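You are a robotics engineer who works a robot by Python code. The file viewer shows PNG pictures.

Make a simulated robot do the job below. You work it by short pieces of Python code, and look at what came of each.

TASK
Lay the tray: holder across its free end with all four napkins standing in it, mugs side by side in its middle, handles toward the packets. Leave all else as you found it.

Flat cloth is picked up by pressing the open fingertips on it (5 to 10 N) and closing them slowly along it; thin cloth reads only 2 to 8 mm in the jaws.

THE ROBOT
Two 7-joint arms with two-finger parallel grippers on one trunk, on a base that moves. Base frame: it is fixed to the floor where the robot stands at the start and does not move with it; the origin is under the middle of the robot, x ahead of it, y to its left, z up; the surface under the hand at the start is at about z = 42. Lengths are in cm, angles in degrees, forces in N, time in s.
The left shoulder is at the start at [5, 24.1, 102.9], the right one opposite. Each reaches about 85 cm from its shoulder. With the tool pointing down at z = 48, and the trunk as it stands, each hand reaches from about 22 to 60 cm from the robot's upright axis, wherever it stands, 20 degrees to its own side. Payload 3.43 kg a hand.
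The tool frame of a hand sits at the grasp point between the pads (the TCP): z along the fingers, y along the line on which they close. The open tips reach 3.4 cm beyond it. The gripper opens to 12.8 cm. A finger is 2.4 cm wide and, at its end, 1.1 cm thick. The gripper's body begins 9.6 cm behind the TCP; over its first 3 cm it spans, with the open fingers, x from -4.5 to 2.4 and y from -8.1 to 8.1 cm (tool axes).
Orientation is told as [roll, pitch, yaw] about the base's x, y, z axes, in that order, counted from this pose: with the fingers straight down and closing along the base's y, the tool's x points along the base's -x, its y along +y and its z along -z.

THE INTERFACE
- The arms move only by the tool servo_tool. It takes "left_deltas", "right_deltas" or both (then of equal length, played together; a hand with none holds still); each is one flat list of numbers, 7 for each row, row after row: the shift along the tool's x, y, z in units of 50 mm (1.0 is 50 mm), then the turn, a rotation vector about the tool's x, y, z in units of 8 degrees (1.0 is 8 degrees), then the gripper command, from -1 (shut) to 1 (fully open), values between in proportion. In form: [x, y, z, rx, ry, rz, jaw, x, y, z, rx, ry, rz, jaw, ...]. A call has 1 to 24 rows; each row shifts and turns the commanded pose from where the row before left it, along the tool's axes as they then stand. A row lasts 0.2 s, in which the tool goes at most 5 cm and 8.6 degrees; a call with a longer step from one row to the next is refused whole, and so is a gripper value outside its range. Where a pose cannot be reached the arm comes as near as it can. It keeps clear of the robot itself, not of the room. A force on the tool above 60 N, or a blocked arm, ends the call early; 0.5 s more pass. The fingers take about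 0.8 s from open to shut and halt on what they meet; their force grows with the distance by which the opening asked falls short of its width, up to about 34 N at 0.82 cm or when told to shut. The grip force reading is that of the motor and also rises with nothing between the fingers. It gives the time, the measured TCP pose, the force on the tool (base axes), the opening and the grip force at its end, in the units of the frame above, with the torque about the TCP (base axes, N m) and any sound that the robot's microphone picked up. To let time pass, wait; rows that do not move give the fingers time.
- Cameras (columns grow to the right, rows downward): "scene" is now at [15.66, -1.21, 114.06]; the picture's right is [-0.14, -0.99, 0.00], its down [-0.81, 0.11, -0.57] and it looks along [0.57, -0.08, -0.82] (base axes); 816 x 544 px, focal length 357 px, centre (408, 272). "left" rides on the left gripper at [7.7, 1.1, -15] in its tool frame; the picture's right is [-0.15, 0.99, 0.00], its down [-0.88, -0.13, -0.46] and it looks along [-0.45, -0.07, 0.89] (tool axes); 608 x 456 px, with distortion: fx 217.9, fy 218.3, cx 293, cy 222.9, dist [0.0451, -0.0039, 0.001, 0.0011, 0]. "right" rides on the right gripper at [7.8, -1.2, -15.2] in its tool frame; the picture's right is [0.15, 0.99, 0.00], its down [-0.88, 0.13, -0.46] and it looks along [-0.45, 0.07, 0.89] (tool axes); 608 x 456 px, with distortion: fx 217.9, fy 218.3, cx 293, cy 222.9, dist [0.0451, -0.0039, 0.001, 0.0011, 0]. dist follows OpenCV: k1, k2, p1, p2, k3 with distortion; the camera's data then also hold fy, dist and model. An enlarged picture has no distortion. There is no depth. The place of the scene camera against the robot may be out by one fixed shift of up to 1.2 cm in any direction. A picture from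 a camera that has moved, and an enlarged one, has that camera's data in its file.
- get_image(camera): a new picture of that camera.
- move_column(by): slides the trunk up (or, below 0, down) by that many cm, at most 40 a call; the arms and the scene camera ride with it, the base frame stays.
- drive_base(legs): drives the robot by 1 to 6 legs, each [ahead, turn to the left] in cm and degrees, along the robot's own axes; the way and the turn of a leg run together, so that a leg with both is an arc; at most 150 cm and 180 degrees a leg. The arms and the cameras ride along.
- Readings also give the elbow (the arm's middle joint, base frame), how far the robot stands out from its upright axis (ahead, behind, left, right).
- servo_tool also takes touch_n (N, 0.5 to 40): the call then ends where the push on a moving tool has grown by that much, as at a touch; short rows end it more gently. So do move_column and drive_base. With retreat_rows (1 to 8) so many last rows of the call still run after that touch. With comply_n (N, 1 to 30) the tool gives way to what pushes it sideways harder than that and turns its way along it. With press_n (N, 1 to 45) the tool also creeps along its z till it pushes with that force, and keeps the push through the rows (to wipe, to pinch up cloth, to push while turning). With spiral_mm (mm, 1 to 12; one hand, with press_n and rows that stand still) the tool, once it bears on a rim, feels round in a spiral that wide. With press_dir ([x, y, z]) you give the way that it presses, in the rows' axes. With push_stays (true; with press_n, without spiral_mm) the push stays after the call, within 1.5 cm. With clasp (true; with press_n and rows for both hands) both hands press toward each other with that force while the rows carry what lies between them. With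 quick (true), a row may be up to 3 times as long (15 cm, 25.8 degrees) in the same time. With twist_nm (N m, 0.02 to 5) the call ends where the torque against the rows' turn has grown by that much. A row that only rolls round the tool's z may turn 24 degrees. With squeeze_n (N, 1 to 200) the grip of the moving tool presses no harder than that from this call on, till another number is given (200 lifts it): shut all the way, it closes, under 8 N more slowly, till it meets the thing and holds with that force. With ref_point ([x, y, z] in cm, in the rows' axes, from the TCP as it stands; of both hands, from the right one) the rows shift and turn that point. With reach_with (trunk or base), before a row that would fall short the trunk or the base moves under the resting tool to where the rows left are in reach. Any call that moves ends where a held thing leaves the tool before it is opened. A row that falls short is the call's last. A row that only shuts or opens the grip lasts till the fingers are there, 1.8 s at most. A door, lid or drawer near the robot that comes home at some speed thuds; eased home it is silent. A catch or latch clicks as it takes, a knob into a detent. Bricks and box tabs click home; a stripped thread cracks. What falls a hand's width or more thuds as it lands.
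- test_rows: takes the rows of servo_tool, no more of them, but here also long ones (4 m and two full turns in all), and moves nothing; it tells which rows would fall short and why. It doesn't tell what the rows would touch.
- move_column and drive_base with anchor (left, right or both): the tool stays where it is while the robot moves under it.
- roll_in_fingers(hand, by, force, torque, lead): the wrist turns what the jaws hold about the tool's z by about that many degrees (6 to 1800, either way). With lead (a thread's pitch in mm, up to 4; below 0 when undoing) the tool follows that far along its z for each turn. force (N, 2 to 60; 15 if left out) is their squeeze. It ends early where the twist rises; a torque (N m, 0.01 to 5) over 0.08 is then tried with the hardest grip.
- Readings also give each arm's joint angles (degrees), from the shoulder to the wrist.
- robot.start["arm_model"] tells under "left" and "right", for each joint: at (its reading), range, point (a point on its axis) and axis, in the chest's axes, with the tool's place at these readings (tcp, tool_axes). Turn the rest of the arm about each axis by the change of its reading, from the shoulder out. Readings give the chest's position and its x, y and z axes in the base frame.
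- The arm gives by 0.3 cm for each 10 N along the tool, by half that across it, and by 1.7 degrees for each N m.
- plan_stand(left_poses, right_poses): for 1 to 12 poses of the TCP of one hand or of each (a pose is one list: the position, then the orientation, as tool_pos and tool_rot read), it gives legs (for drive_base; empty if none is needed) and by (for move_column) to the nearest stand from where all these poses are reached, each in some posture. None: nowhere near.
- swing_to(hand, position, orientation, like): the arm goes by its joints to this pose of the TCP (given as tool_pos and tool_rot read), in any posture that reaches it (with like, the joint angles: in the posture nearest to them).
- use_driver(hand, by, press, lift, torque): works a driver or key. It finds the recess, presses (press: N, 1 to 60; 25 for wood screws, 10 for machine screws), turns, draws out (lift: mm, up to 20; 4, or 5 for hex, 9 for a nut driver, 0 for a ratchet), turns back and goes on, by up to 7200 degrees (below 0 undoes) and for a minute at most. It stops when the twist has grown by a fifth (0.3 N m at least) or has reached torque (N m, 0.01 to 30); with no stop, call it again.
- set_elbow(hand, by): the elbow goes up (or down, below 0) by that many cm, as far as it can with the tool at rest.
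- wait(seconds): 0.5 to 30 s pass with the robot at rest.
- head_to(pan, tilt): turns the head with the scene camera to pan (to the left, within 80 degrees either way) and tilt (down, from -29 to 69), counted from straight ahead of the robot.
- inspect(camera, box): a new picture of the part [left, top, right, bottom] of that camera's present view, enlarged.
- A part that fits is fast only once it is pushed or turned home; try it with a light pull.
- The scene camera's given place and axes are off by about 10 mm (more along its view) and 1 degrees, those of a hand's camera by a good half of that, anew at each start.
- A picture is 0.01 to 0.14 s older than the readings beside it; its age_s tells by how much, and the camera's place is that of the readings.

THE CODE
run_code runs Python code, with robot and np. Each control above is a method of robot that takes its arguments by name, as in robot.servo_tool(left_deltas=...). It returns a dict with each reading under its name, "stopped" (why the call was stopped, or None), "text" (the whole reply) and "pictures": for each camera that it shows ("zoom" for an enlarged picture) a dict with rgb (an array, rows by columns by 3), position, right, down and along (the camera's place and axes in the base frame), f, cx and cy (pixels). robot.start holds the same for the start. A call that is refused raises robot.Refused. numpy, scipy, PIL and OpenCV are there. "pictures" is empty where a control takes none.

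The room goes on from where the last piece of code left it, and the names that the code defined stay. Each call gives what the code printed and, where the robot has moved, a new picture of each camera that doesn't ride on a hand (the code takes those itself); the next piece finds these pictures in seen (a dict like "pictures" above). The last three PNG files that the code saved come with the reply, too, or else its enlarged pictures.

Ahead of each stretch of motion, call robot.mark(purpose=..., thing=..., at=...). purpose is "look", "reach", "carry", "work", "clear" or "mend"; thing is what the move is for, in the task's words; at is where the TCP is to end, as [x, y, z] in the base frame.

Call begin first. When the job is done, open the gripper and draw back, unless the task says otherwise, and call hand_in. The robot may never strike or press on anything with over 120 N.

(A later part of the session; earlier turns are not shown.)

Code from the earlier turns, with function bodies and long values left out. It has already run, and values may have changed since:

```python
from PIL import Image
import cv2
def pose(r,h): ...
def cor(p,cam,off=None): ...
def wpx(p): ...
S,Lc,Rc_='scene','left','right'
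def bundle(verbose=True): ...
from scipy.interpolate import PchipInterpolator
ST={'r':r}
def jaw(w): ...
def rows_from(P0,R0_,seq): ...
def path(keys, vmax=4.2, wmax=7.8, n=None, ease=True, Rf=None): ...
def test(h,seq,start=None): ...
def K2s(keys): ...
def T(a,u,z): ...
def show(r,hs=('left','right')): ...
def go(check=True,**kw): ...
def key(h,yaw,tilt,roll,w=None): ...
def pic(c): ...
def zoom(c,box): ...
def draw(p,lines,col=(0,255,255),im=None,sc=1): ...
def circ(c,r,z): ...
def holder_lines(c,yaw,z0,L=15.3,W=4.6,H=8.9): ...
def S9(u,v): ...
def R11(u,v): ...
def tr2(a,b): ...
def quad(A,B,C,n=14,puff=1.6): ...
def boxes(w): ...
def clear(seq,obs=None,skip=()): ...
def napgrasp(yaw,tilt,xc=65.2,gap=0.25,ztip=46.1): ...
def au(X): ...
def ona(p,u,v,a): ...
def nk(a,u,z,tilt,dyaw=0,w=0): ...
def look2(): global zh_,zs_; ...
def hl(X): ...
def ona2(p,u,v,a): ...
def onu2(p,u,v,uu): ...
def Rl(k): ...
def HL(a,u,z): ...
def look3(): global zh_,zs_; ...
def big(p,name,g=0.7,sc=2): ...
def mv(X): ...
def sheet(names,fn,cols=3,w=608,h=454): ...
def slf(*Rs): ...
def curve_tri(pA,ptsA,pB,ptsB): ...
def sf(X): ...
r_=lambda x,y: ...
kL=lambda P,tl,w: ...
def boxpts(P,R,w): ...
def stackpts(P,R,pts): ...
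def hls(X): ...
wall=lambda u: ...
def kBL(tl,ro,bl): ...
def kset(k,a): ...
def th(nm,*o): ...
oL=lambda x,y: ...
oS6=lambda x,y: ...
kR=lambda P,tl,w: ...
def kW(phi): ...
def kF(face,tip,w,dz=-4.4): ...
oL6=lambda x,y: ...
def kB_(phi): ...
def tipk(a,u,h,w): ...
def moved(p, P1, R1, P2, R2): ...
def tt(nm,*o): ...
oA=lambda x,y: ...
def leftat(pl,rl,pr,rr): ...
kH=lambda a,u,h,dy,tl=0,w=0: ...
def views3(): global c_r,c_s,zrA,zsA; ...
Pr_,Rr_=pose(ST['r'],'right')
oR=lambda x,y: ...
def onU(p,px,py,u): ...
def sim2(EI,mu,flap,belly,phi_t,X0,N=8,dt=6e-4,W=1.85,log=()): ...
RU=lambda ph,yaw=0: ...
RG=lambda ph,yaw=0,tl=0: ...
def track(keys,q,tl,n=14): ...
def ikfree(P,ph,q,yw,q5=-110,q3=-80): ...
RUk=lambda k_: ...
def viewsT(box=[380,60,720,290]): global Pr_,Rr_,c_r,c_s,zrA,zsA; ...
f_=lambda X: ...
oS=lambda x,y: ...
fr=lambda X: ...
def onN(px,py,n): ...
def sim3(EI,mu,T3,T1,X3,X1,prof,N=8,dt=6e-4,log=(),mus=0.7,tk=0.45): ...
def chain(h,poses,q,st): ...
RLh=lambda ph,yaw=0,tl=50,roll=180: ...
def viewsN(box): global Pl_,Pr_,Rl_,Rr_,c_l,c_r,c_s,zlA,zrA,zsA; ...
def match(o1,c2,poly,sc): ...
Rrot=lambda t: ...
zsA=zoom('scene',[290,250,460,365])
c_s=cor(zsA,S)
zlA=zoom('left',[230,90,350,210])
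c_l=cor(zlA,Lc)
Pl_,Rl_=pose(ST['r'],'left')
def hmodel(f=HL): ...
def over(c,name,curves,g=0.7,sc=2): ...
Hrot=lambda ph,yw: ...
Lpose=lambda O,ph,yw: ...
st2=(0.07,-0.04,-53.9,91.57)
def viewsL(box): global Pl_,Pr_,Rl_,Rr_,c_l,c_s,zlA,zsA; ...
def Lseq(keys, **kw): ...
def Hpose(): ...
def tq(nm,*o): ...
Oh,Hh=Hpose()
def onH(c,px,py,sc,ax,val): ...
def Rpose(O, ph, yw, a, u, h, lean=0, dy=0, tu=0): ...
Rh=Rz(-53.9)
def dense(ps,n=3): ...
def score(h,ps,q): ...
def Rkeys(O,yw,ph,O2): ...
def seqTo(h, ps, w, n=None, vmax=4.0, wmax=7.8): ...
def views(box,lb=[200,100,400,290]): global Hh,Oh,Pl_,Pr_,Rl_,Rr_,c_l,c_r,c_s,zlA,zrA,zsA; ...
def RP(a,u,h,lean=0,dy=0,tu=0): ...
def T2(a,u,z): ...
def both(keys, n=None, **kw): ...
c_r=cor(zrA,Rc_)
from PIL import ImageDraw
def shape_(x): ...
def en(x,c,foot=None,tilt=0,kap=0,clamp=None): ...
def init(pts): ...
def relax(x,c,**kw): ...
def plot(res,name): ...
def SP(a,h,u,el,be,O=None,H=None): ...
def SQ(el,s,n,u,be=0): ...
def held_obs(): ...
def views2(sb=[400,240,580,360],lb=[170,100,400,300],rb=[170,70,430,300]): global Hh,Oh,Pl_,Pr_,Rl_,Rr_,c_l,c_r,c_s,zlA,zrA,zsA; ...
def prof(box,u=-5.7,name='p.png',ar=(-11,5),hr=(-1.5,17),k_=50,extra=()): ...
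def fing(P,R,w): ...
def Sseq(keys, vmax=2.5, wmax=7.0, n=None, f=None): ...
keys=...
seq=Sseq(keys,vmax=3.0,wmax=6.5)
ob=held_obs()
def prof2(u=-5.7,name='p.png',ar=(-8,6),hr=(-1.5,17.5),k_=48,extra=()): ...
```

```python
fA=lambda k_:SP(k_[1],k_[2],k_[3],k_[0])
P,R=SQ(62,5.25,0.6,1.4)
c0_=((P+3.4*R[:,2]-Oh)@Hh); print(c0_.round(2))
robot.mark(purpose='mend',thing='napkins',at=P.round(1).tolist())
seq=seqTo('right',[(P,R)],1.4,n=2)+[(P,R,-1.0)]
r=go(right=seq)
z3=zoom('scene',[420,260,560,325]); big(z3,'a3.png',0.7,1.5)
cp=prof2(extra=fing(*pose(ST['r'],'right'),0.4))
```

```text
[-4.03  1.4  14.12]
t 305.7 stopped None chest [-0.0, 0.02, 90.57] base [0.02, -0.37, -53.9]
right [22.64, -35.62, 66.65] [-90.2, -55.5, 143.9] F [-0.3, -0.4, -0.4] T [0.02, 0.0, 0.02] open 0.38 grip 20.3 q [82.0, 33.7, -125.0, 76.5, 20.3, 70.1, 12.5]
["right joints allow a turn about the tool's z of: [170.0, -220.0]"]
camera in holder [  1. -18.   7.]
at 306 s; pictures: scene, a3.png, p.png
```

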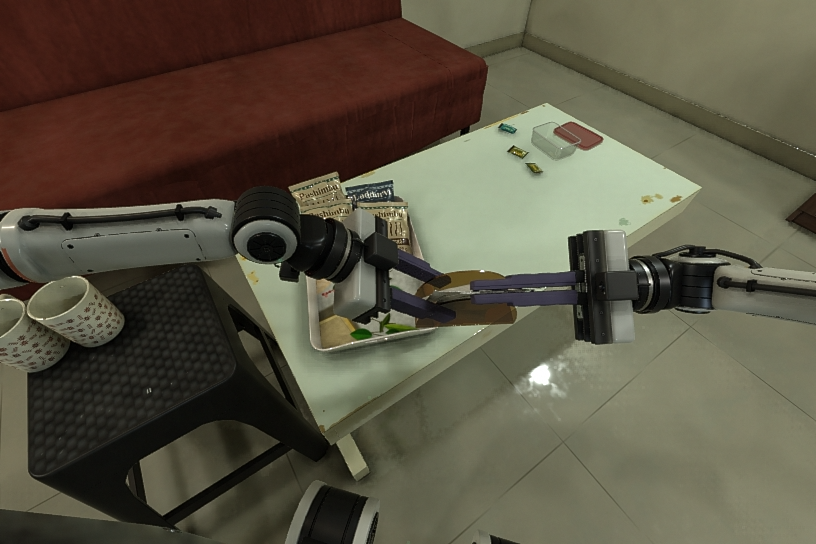

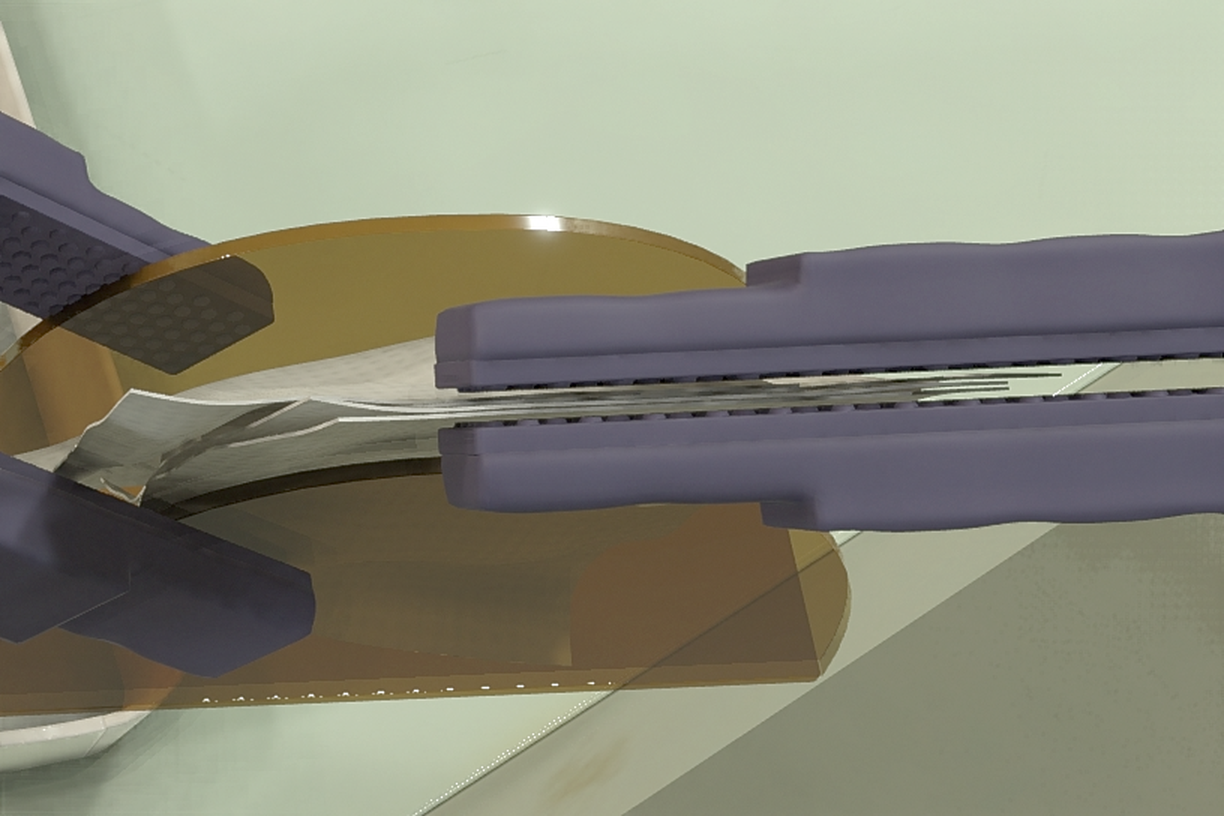

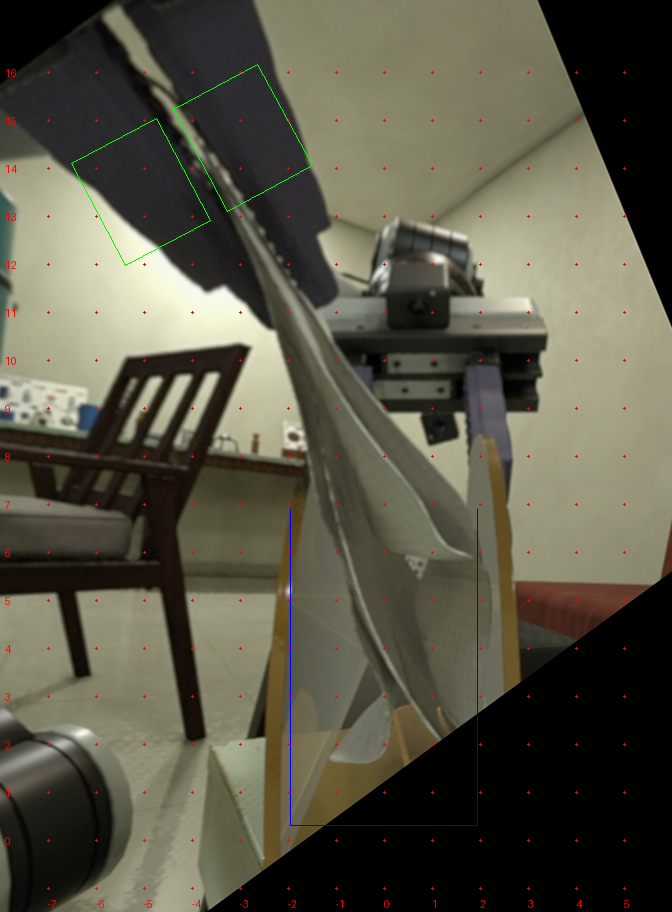

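```python
keys=[(62,-4.03,14.12,1.4,0),(74,-1.6,15.15,1.5,0),(86,1.3,15.35,1.6,0)]
seq=Sseq(keys,vmax=1.2,wmax=5,f=fA); print(len(seq),clear(seq,held_obs()))
robot.mark(purpose='mend',thing='napkins',at=seq[-1][0].round(1).tolist())
r=go(right=seq)
views2(sb=[400,215,580,335]); cp=prof2(ar=(-6,8),extra=fing(Pr_,Rr_,0.4)); big(zsA,'zs.png',0.6,1.6); big(zlA,'zl.png',0.7,2)
```

```text
Traceback (most recent call last):
  File "code203", line 2, in <module>
    seq=Sseq(keys,vmax=1.2,wmax=5,f=fA); print(len(seq),clear(seq,held_obs()))
  File "code200", line 3, in Sseq
    K=np.array(keys,float); f=f or (lambda k_:SQ(*k_[:4])); Ps=np.array([f(k_)[0] for k_ in K])
                                                                         ~^^^^
  File "code202", line 1, in <lambda>
    fA=lambda k_:SP(k_[1],k_[2],k_[3],k_[0])
                 ~~^^^^^^^^^^^^^^^^^^^^^^^^^
TypeError: SP() missing 1 required positional argument: 'be'
at 306 s; pictures: none, as the robot has not moved
```

```python
fA=lambda k_:SP(k_[1],k_[2],k_[3],k_[0],0)
seq=Sseq(keys,vmax=1.2,wmax=5,f=fA); print(len(seq),clear(seq,held_obs()))
robot.mark(purpose='mend',thing='napkins',at=seq[-1][0].round(1).tolist())
r=go(right=seq)
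def look3(sb=[400,215,580,335],w=0.4,lb=[200,100,400,290],u=-5.7):
    global zsA,zlA,c_s,c_l,c_r,Pr_,Rr_,Pl_,Rl_,Oh,Hh
    zsA=zoom('scene',sb); big(zsA,'zs.png',0.6,1.6); zlA=zoom('left',lb); big(zlA,'zl.png',0.7,2)
    c_s=cor(zsA,S); c_l=cor(zlA,Lc); Pr_,Rr_=pose(ST['r'],'right'); Pl_,Rl_=pose(ST['r'],'left'); Oh,Hh=Hpose()
    print('right tips in holder',((Pr_+3.4*Rr_[:,2]-Oh)@Hh).round(2))
    c_r=prof([120,0,500,340],u,'p.png',(-6,8),(-1.5,17.5),48,fing(Pr_,Rr_,w))
look3()
```

```text
7 {'holder': (4.08, 'tip+1', 0), 'left': (5.75, 'tip+1', 0), 'table': (17.66, 'cam', 6), 'rim': (20.19, 'tip+1', 0), 'packets': (31.01, 'cam', 6)}
t 307.6 stopped None chest [0.09, 0.02, 90.82] base [0.02, -0.37, -53.9]
right [26.72, -38.62, 68.36] [-93.3, -79.5, 146.7] F [-0.1, 0.0, 0.3] T [-0.03, -0.02, -0.03] open 0.38 grip 20.3 q [81.8, 26.1, -123.8, 63.1, 22.9, 75.9, 41.5]
["right joints allow a turn about the tool's z of: [140.0, -240.0]"]
right tips in holder [ 1.24  1.54 15.24]
camera in holder [  2.9 -17.7   6.8]
at 308 s; pictures: scene, zs.png, zl.png, p.png
```

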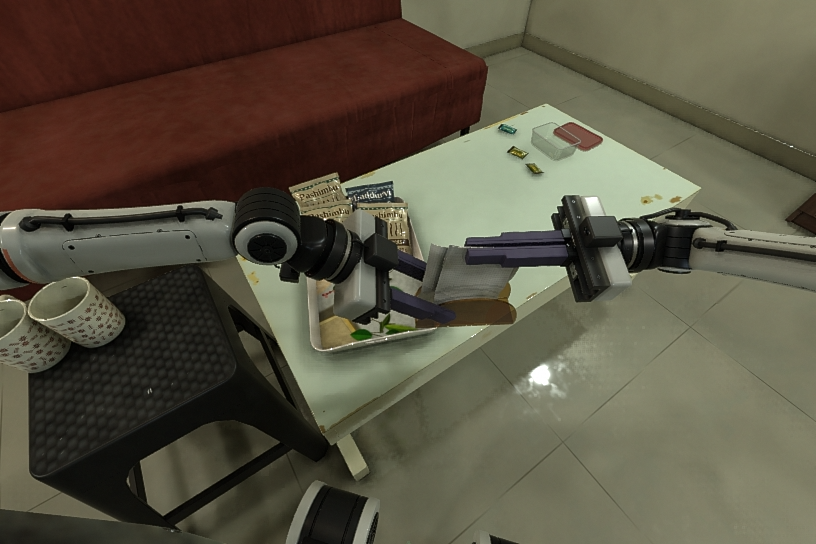

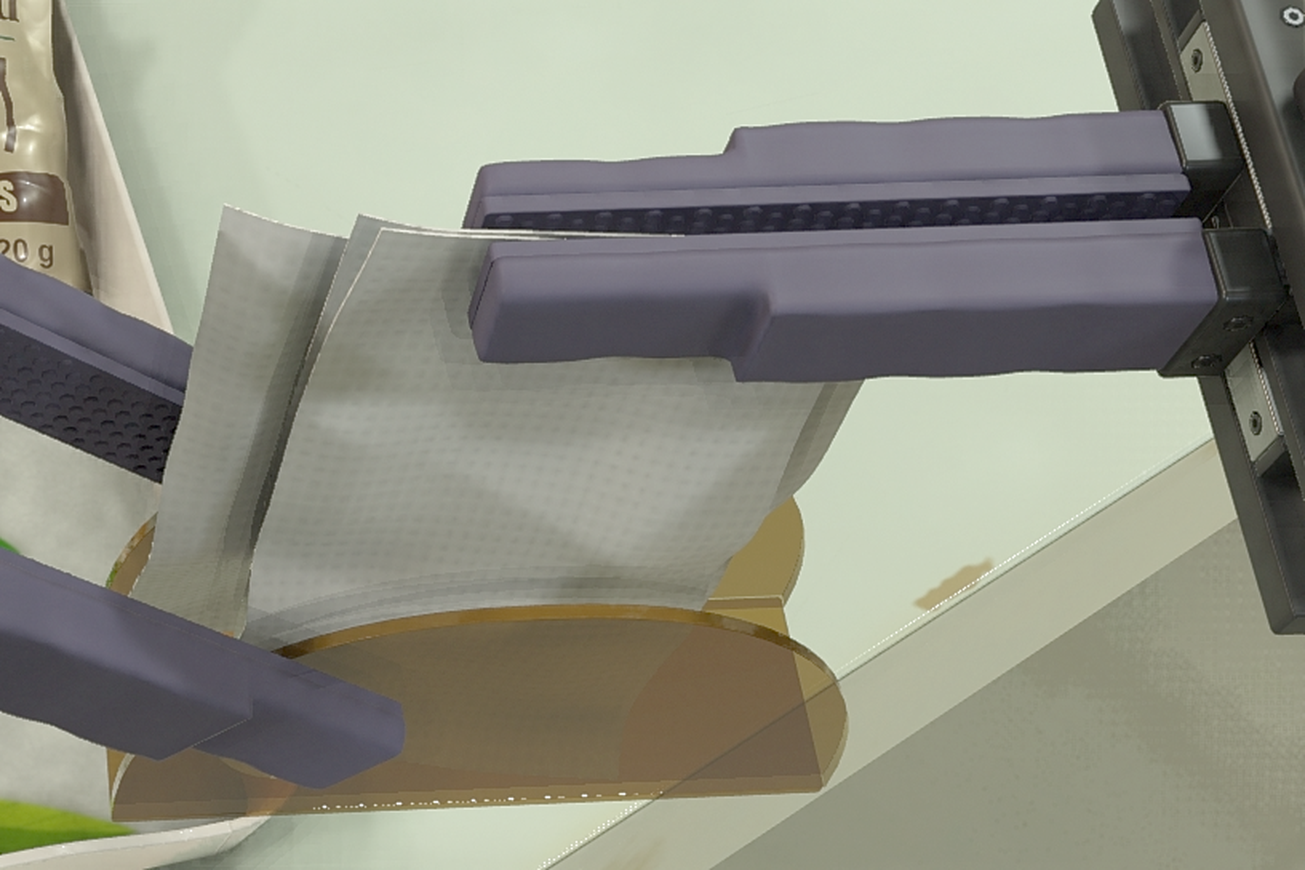

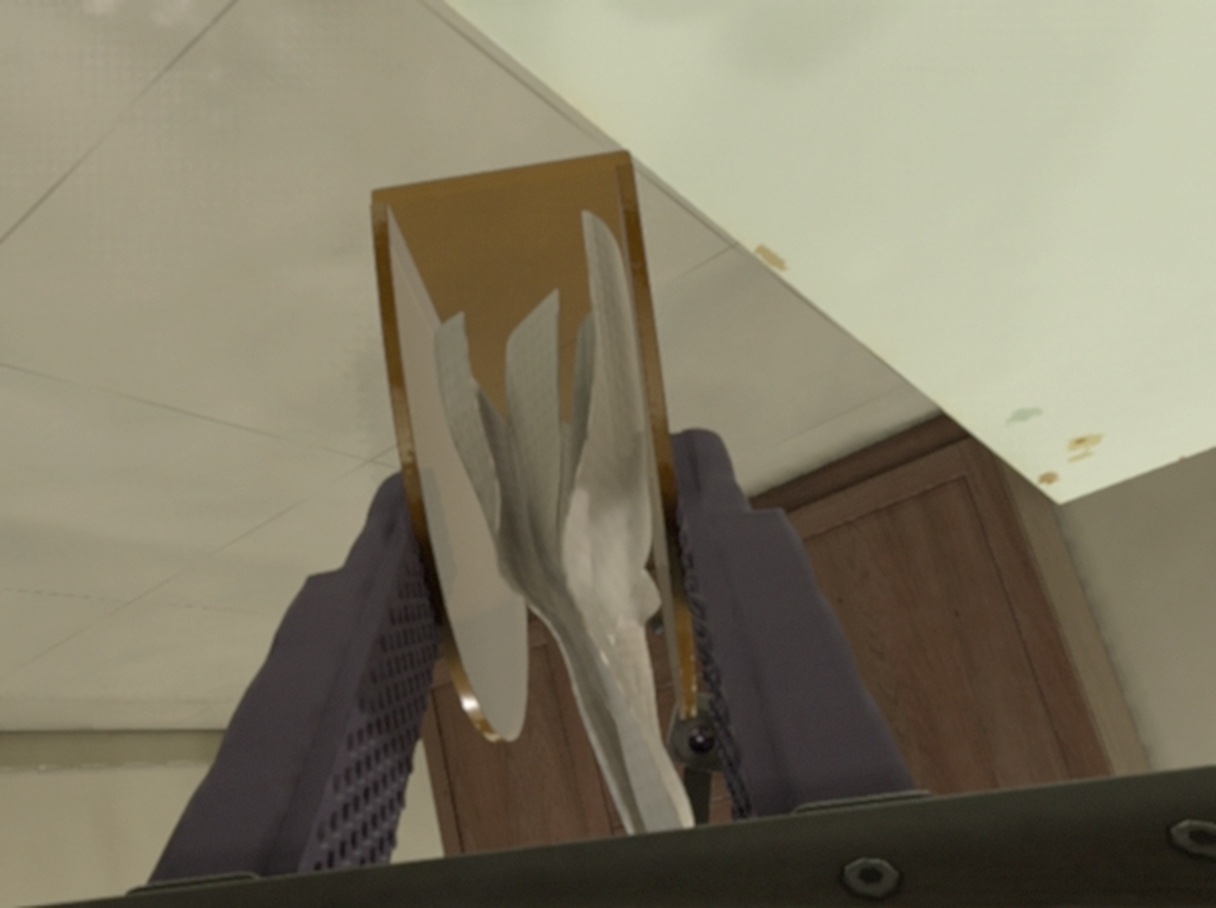

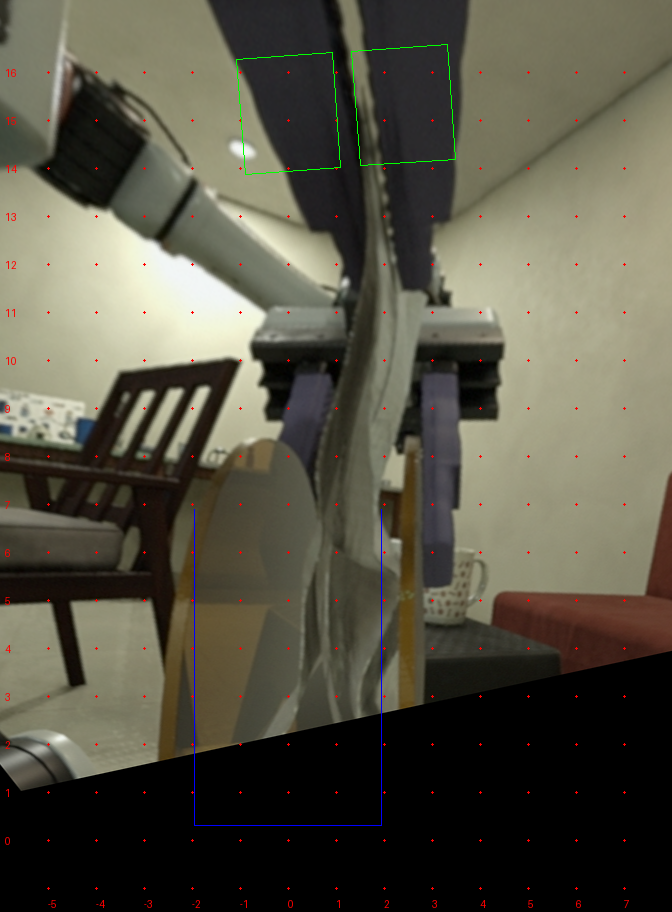

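```python
def HOf(ph,yw,C):  # holder origin so that its point (0,0,8) is at C
    return np.array(C)-Hrot(ph,yw)@np.array([0,0,8.])
def both2(keys,n):
    # keys: centre x,y,z, ph, yw, el, a, h, u, opening
    K=np.array(keys,float)
    def f(q):
        O=HOf(q[3],q[4],q[:3]); return Lpose(O,q[3],q[4]),SP(q[6],q[7],q[8],q[5],0,O,Hrot(q[3],q[4]))
    Ps=np.array([f(q)[1][0] for q in K]); d=np.maximum.reduce([np.linalg.norm(np.diff(Ps,axis=0),axis=1)/2,np.abs(np.diff(K[:,3]))/6,np.abs(np.diff(K[:,5]))/6,np.full(len(K)-1,0.7)]); s=np.r_[0,np.cumsum(d)]
    w=np.ones(n); w[0]=0.5; w[1]=0.85; w[-1]=0.35; w[-2]=0.75
    Q=PchipInterpolator(s,K)(np.cumsum(w)/w.sum()*s[-1])
    return [(*f(q)[0],-1.0) for q in Q],[(*f(q)[1],jaw(q[9])) for q in Q]
C0=Oh+Hh@np.array([0,0,8.]); C1=C0+Rh@np.array([2.5,0,-0.5]); print(C0,C1)
keys=[list(C0)+[6,-10,86,1.24,15.24,1.54,0],list((C0*0.7+C1*0.3))+[17,-10,90,-0.7,15.9,1.6,0],list(C1)+[42,-10,90,-1.6,15.9,1.6,0]]
sl,sr=both2(keys,10)
print(robot.test_rows(left_deltas=rows_from(*pose(ST['r'],'left'),sl),right_deltas=rows_from(*pose(ST['r'],'right'),sr))['text'])
print(clear(sl,skip=('holder',)),clear(sr,skip=('holder',)))
chain('left',[s_[:2] for s_ in sl[::3]],ST['r']['left_joint angles'],st2); chain('right',[s_[:2] for s_ in sr[::3]],ST['r']['right_joint angles'],st2)
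```

```text
[ 27.51600778 -36.84427295  61.05527503] [ 28.98899867 -38.86424766  60.55527503]
every row is in reach
{'packets': (21.92, 'tip+1', 9), 'rim': (9.92, 'tip-1', 4), 'table': (14.61, 'tip-1', 4), 'stool': (18.38, 'cam', 9), 'mugs': (32.2, 'cam', 0)} {'packets': (31.43, 'cam', 0), 'rim': (18.63, 'tip+1', 9), 'table': (17.62, 'cam', 9), 'stool': (40.21, 'tip+1', 9), 'mugs': (57.84, 'tip-1', 0)}
    [31.0, -33.0, 60.0] [55.0, 52.0, -79.0, 115.0, 66.0, -35.0, -15.0] 0.0 [51.0, 10.0, 80.0]
    [32.0, -34.0, 60.0] [49.0, 51.0, -76.0, 118.0, 46.0, -35.0, -9.0] 0.0 [51.0, 11.0, 78.0]
    [32.0, -34.0, 60.0] [41.0, 50.0, -72.0, 120.0, 25.0, -36.0, -6.0] 0.0 [49.0, 12.0, 76.0]
    [33.0, -35.0, 60.0] [36.0, 48.0, -69.0, 120.0, 12.0, -36.0, -6.0] 0.0 [48.0, 12.0, 74.0]
    [26.0, -38.0, 68.0] [82.0, 27.0, -124.0, 65.0, 22.0, 75.0, 40.0] 0.0 [-10.0, -48.0, 86.0]
    [24.0, -37.0, 68.0] [81.0, 32.0, -123.0, 72.0, 20.0, 72.0, 29.0] 0.0 [-13.0, -49.0, 86.0]
    [23.0, -37.0, 67.0] [78.0, 33.0, -121.0, 72.0, 17.0, 71.0, 16.0] 0.0 [-14.0, -49.0, 85.0]
    [23.0, -36.0, 65.0] [76.0, 33.0, -119.0, 71.0, 15.0, 72.0, 7.0] 0.0 [-14.0, -48.0, 84.0]
at 308 s; pictures: scene
```

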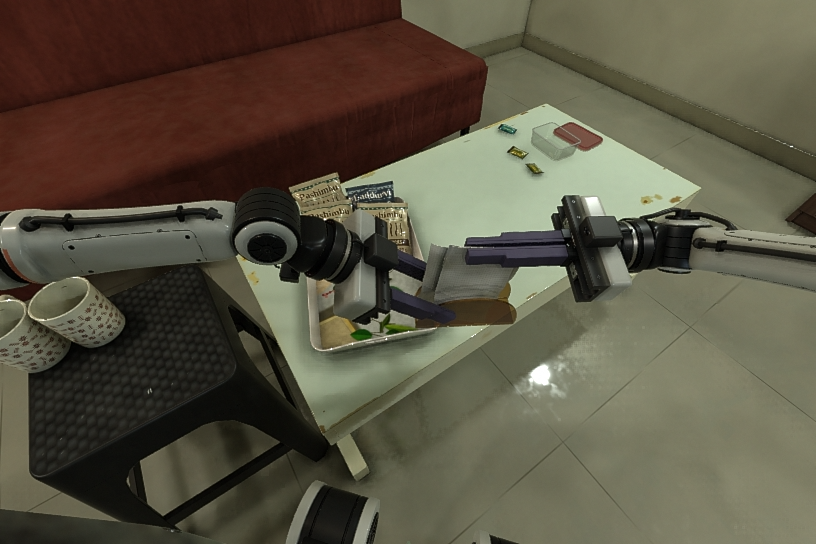

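```python
robot.mark(purpose='mend',thing='napkins',at=sr[-1][0].round(1).tolist())
r=go(left=sl,right=sr)
look3(sb=[400,230,580,350])
```

```text
t 310.6 stopped None chest [-0.06, 0.04, 90.9] base [0.02, -0.37, -53.9]
left [32.79, -35.03, 59.96] [53.5, -33.8, -163.5] F [0.0, 0.2, -0.4] T [0.04, -0.01, -0.02] open 4.51 grip 27.9 q [38.3, 49.2, -71.0, 120.5, 12.5, -35.7, -4.2]
right [22.69, -36.51, 65.59] [-89.8, -48.0, 143.6] F [0.6, -0.4, -0.2] T [0.03, 0.02, 0.02] open 0.38 grip 20.3 q [76.9, 33.6, -118.7, 71.9, 14.7, 71.4, 8.1]
["left joints allow a turn about the tool's z of: [250.0, -220.0]", "right joints allow a turn about the tool's z of: [170.0, -210.0]"]
right tips in holder [-1.64  1.44 16.06]
camera in holder [ -0.4 -17.6   7.1]
at 312 s; pictures: scene, zs.png, zl.png, p.png
```

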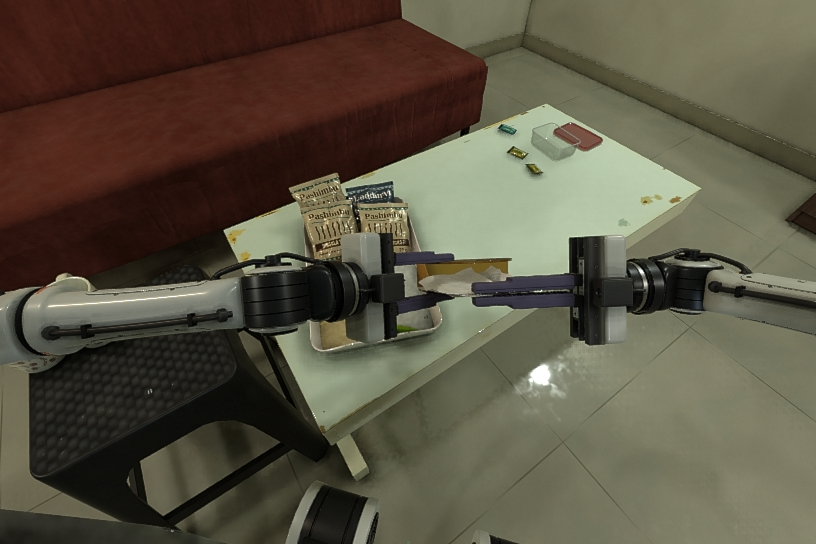

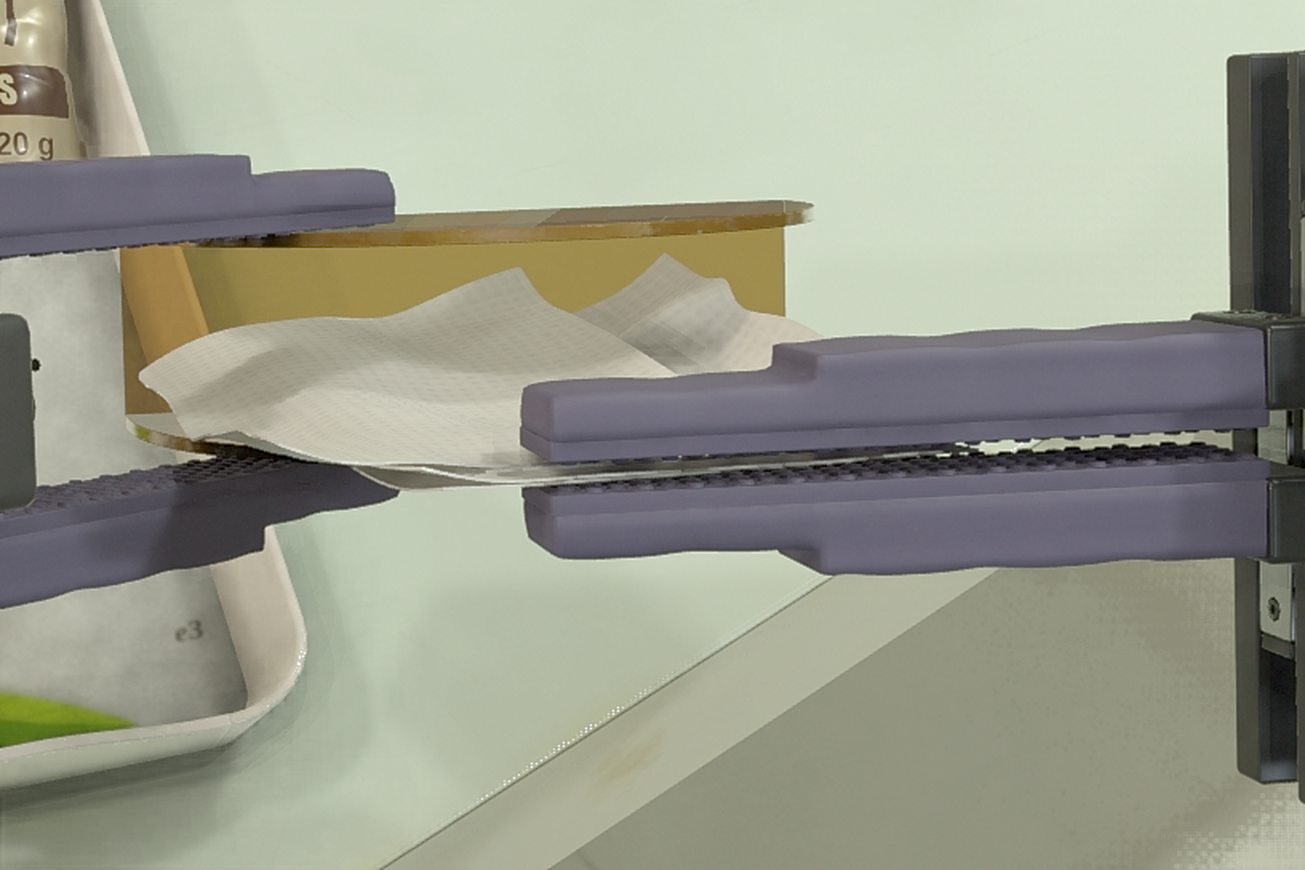

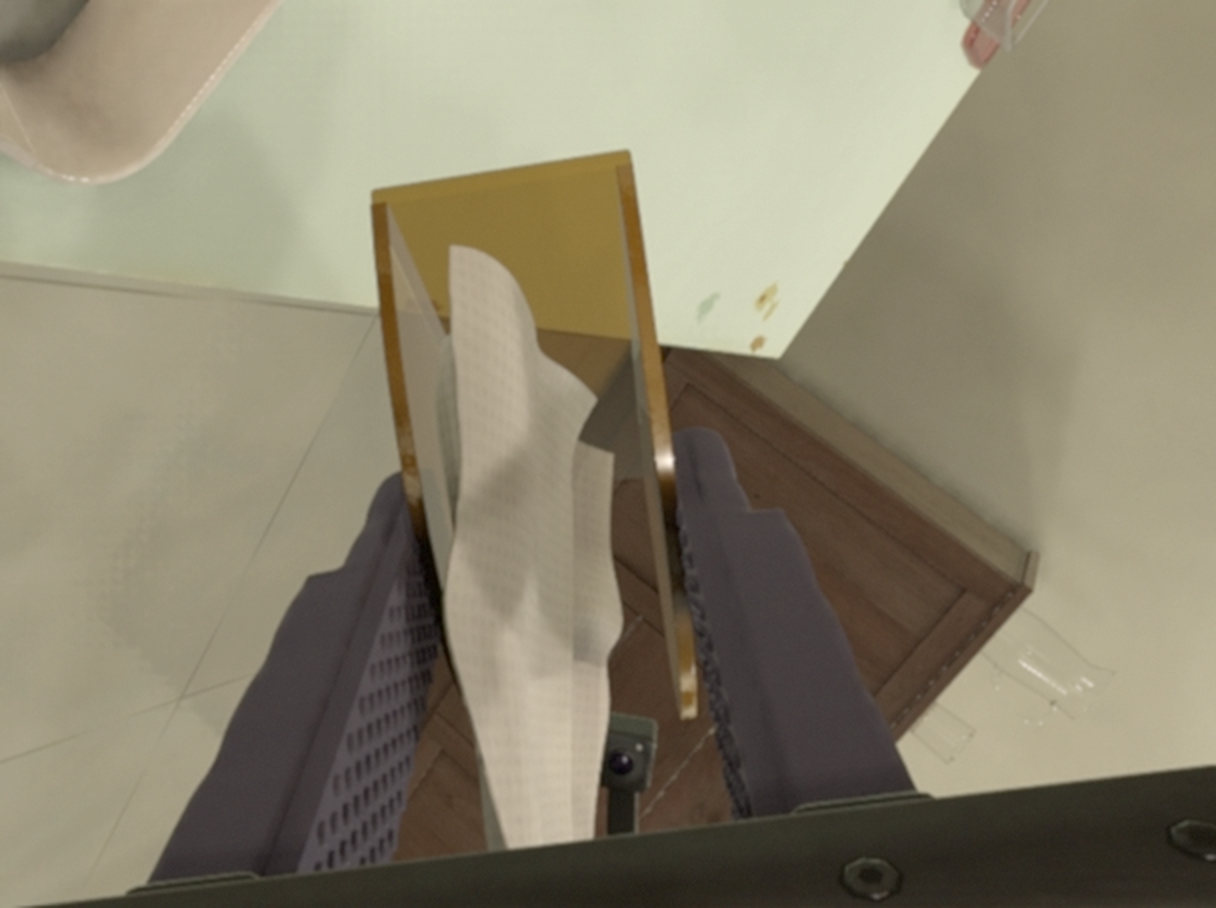

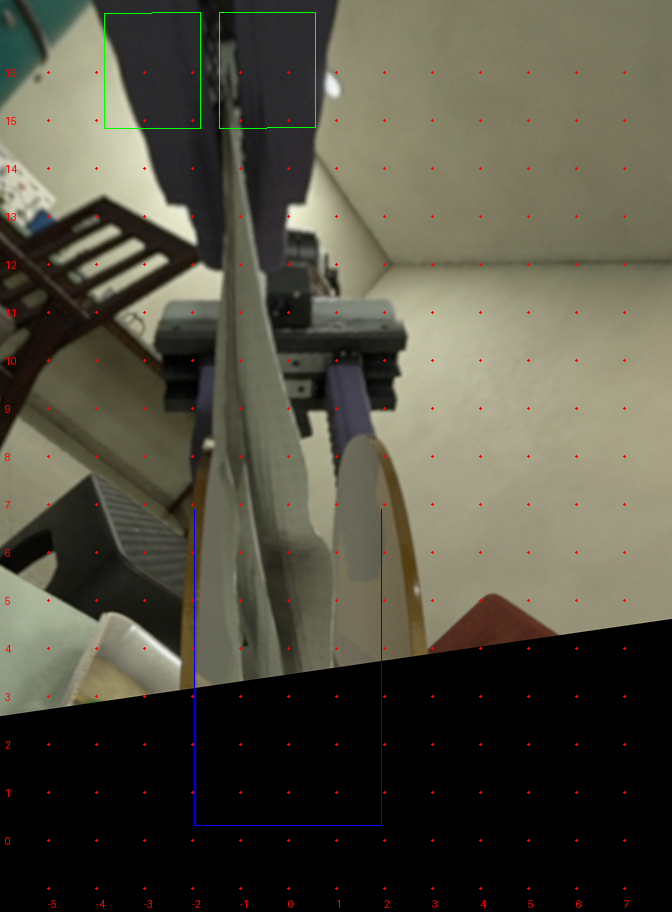

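```python
C1=Oh+Hh@np.array([0,0,8.])
keys=[list(C1)+[42,-10,90,-1.64,16.06,1.44,0],list(C1)+[42,-10,86,-1.7,14.8,1.5,0],list(C1)+[36,-10,76,-1.9,14.0,1.5,0],list(C1)+[24,-10,66,-2.3,13.3,1.5,0]]
sl,sr=both2(keys,9)
robot.mark(purpose='mend',thing='napkins',at=sr[-1][0].round(1).tolist())
r=go(left=sl,right=sr)
look3(sb=[400,230,580,350])
```

```text
t 314.0 stopped None chest [0.02, -0.03, 90.75] base [0.02, -0.37, -53.9]
left [32.57, -34.8, 59.75] [33.4, -42.5, -150.6] F [-0.4, 0.0, -1.2] T [0.04, -0.06, 0.01] open 4.51 grip 27.5 q [51.5, 50.6, -77.8, 117.0, 42.8, -34.7, -8.3]
right [24.69, -38.01, 64.43] [-89.9, -42.1, 143.7] F [-0.4, -0.9, 0.0] T [0.04, 0.02, -0.01] open 0.38 grip 19.6 q [74.0, 29.2, -116.1, 62.9, 13.7, 75.1, 4.1]
["left joints allow a turn about the tool's z of: [260.0, -240.0]", "right joints allow a turn about the tool's z of: [180.0, -200.0]"]
right tips in holder [-2.16  1.47 13.16]
camera in holder [  2.3 -17.9   5.9]
at 315 s; pictures: scene, zs.png, zl.png, p.png
```

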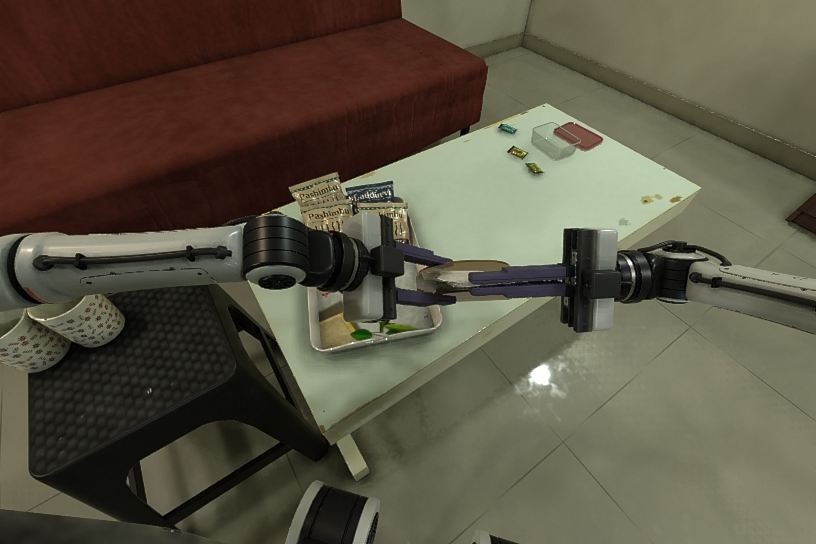

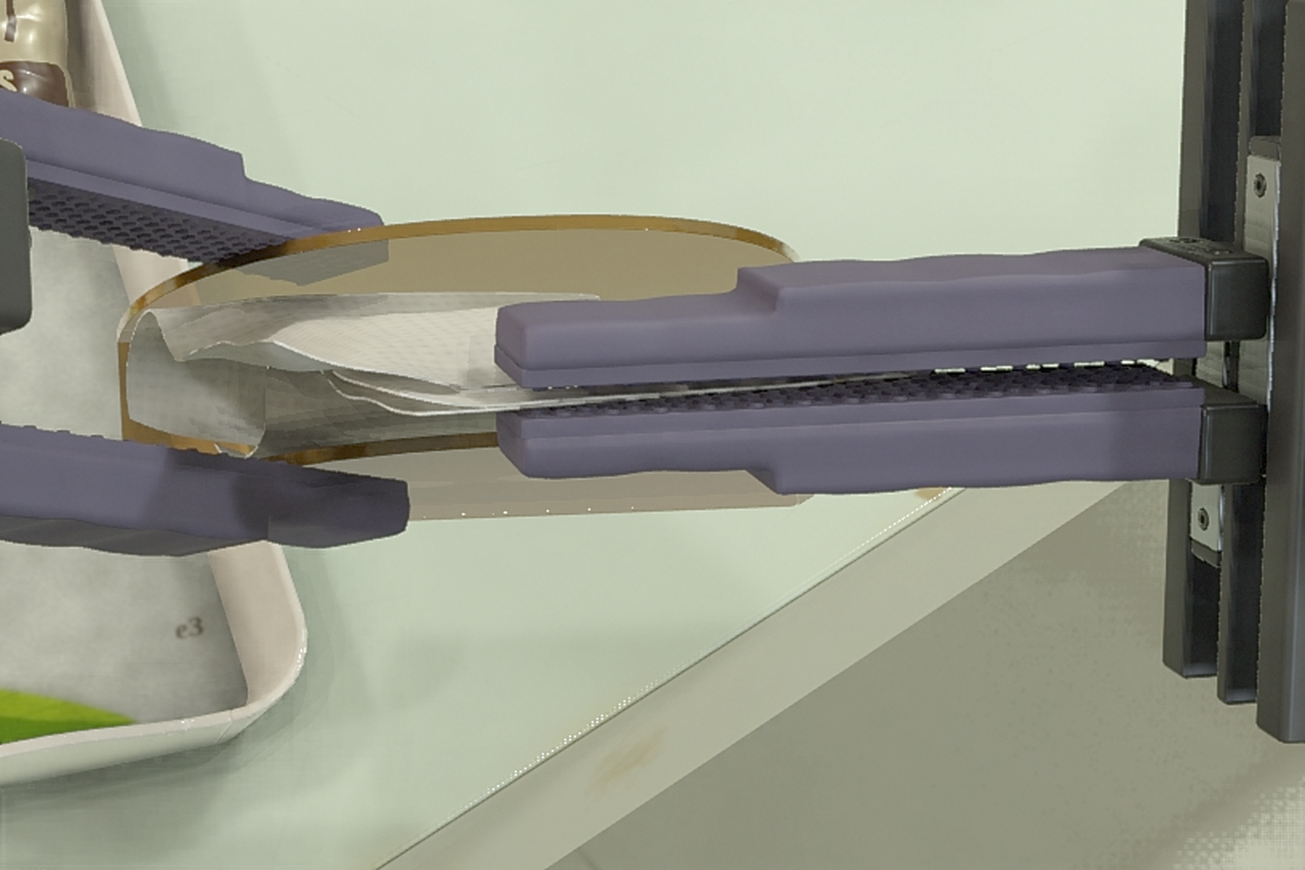

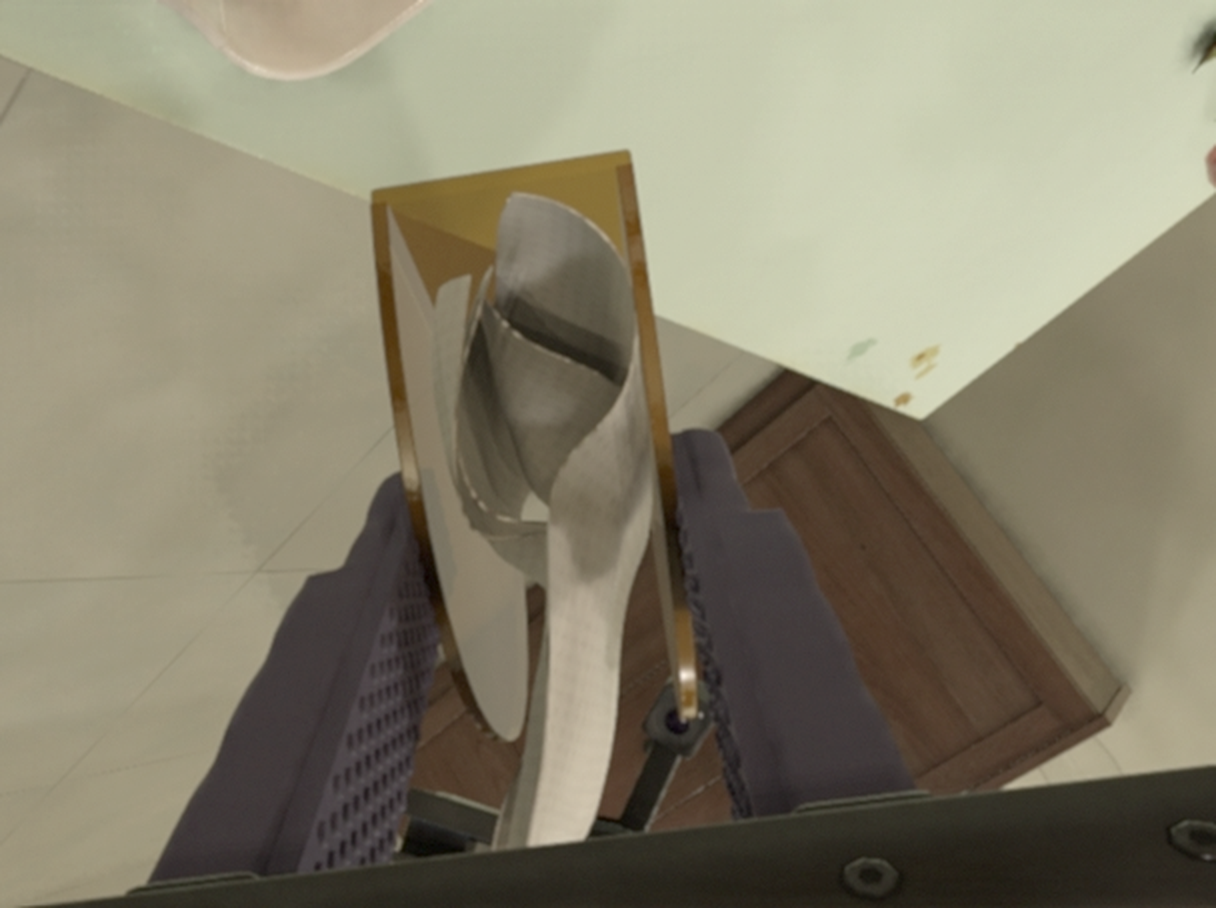

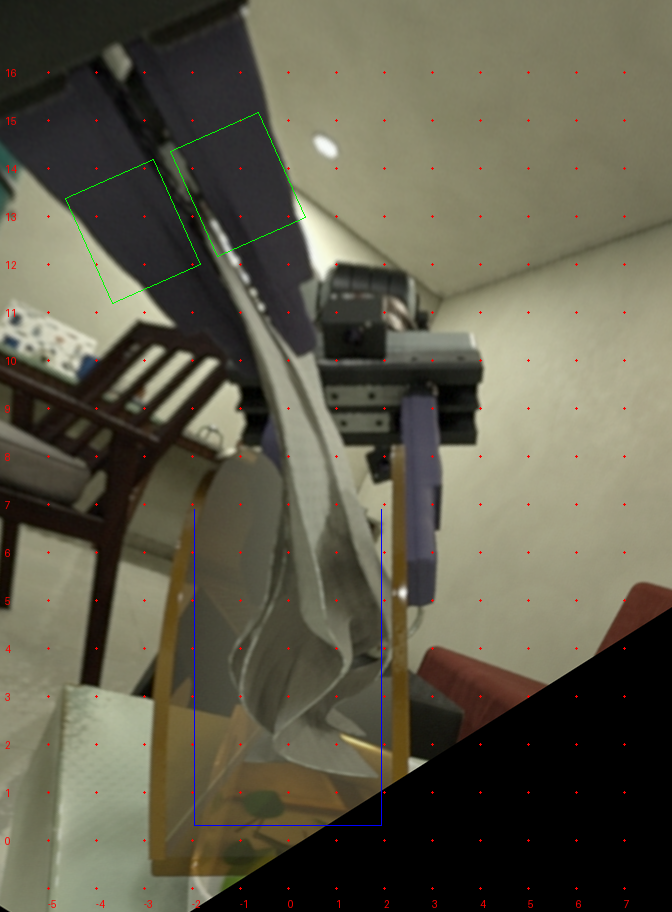

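```python
C1=Oh+Hh@np.array([0,0,8.]); C2=C1+Rh@np.array([-0.5,0,0])
keys=[list(C1)+[24,-10,66,-2.16,13.16,1.47,0],list((C1+C2)/2)+[12,-10,64,-2.2,12.0,1.5,0],list(C2)+[0,-10,59,-2.7,10.95,1.5,0]]
sl,sr=both2(keys,9)
O_=HOf(0,-10,C2); W=np.array([[a,u,h] for a in (-2.25,-1.9,1.9,2.25) for u in np.linspace(-7.55,7.55,41) for h in np.linspace(0,wall(u),16)])
print(clear([(*sr[-1][:2],jaw(0.4))],dict(h=O_+W@Hrot(0,-10).T,l=boxpts(*sl[-1][:2],4.5))))
robot.mark(purpose='mend',thing='napkins',at=sr[-1][0].round(1).tolist())
r=go(left=sl,right=sr)
look3(sb=[400,230,580,350])
```

```text
{'h': (0.54, 'tip+1', 0), 'l': (2.98, 'tip+1', 0)}
t 317.5 stopped None chest [0.02, -0.05, 90.86] base [0.02, -0.37, -53.9]
left [31.98, -34.22, 59.72] [0.2, -48.1, -126.5] F [-0.1, -0.6, -0.9] T [-0.01, -0.03, -0.01] open 4.51 grip 27.3 q [58.8, 49.5, -79.9, 107.5, 85.0, -37.0, -25.0]
right [25.51, -38.37, 63.67] [-90.4, -58.6, 143.6] F [0.7, -0.3, 0.7] T [-0.01, -0.01, 0.02] open 0.38 grip 20.2 q [74.4, 25.8, -120.4, 58.5, 18.2, 77.2, 18.6]
["left joints allow a turn about the tool's z of: [140.0, -200.0]", "right joints allow a turn about the tool's z of: [160.0, -210.0]"]
right tips in holder [-2.72  1.52 11.02]
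camera in holder [  2.4 -17.6   4.1]
at 318 s; pictures: scene, zs.png, zl.png, p.png
```

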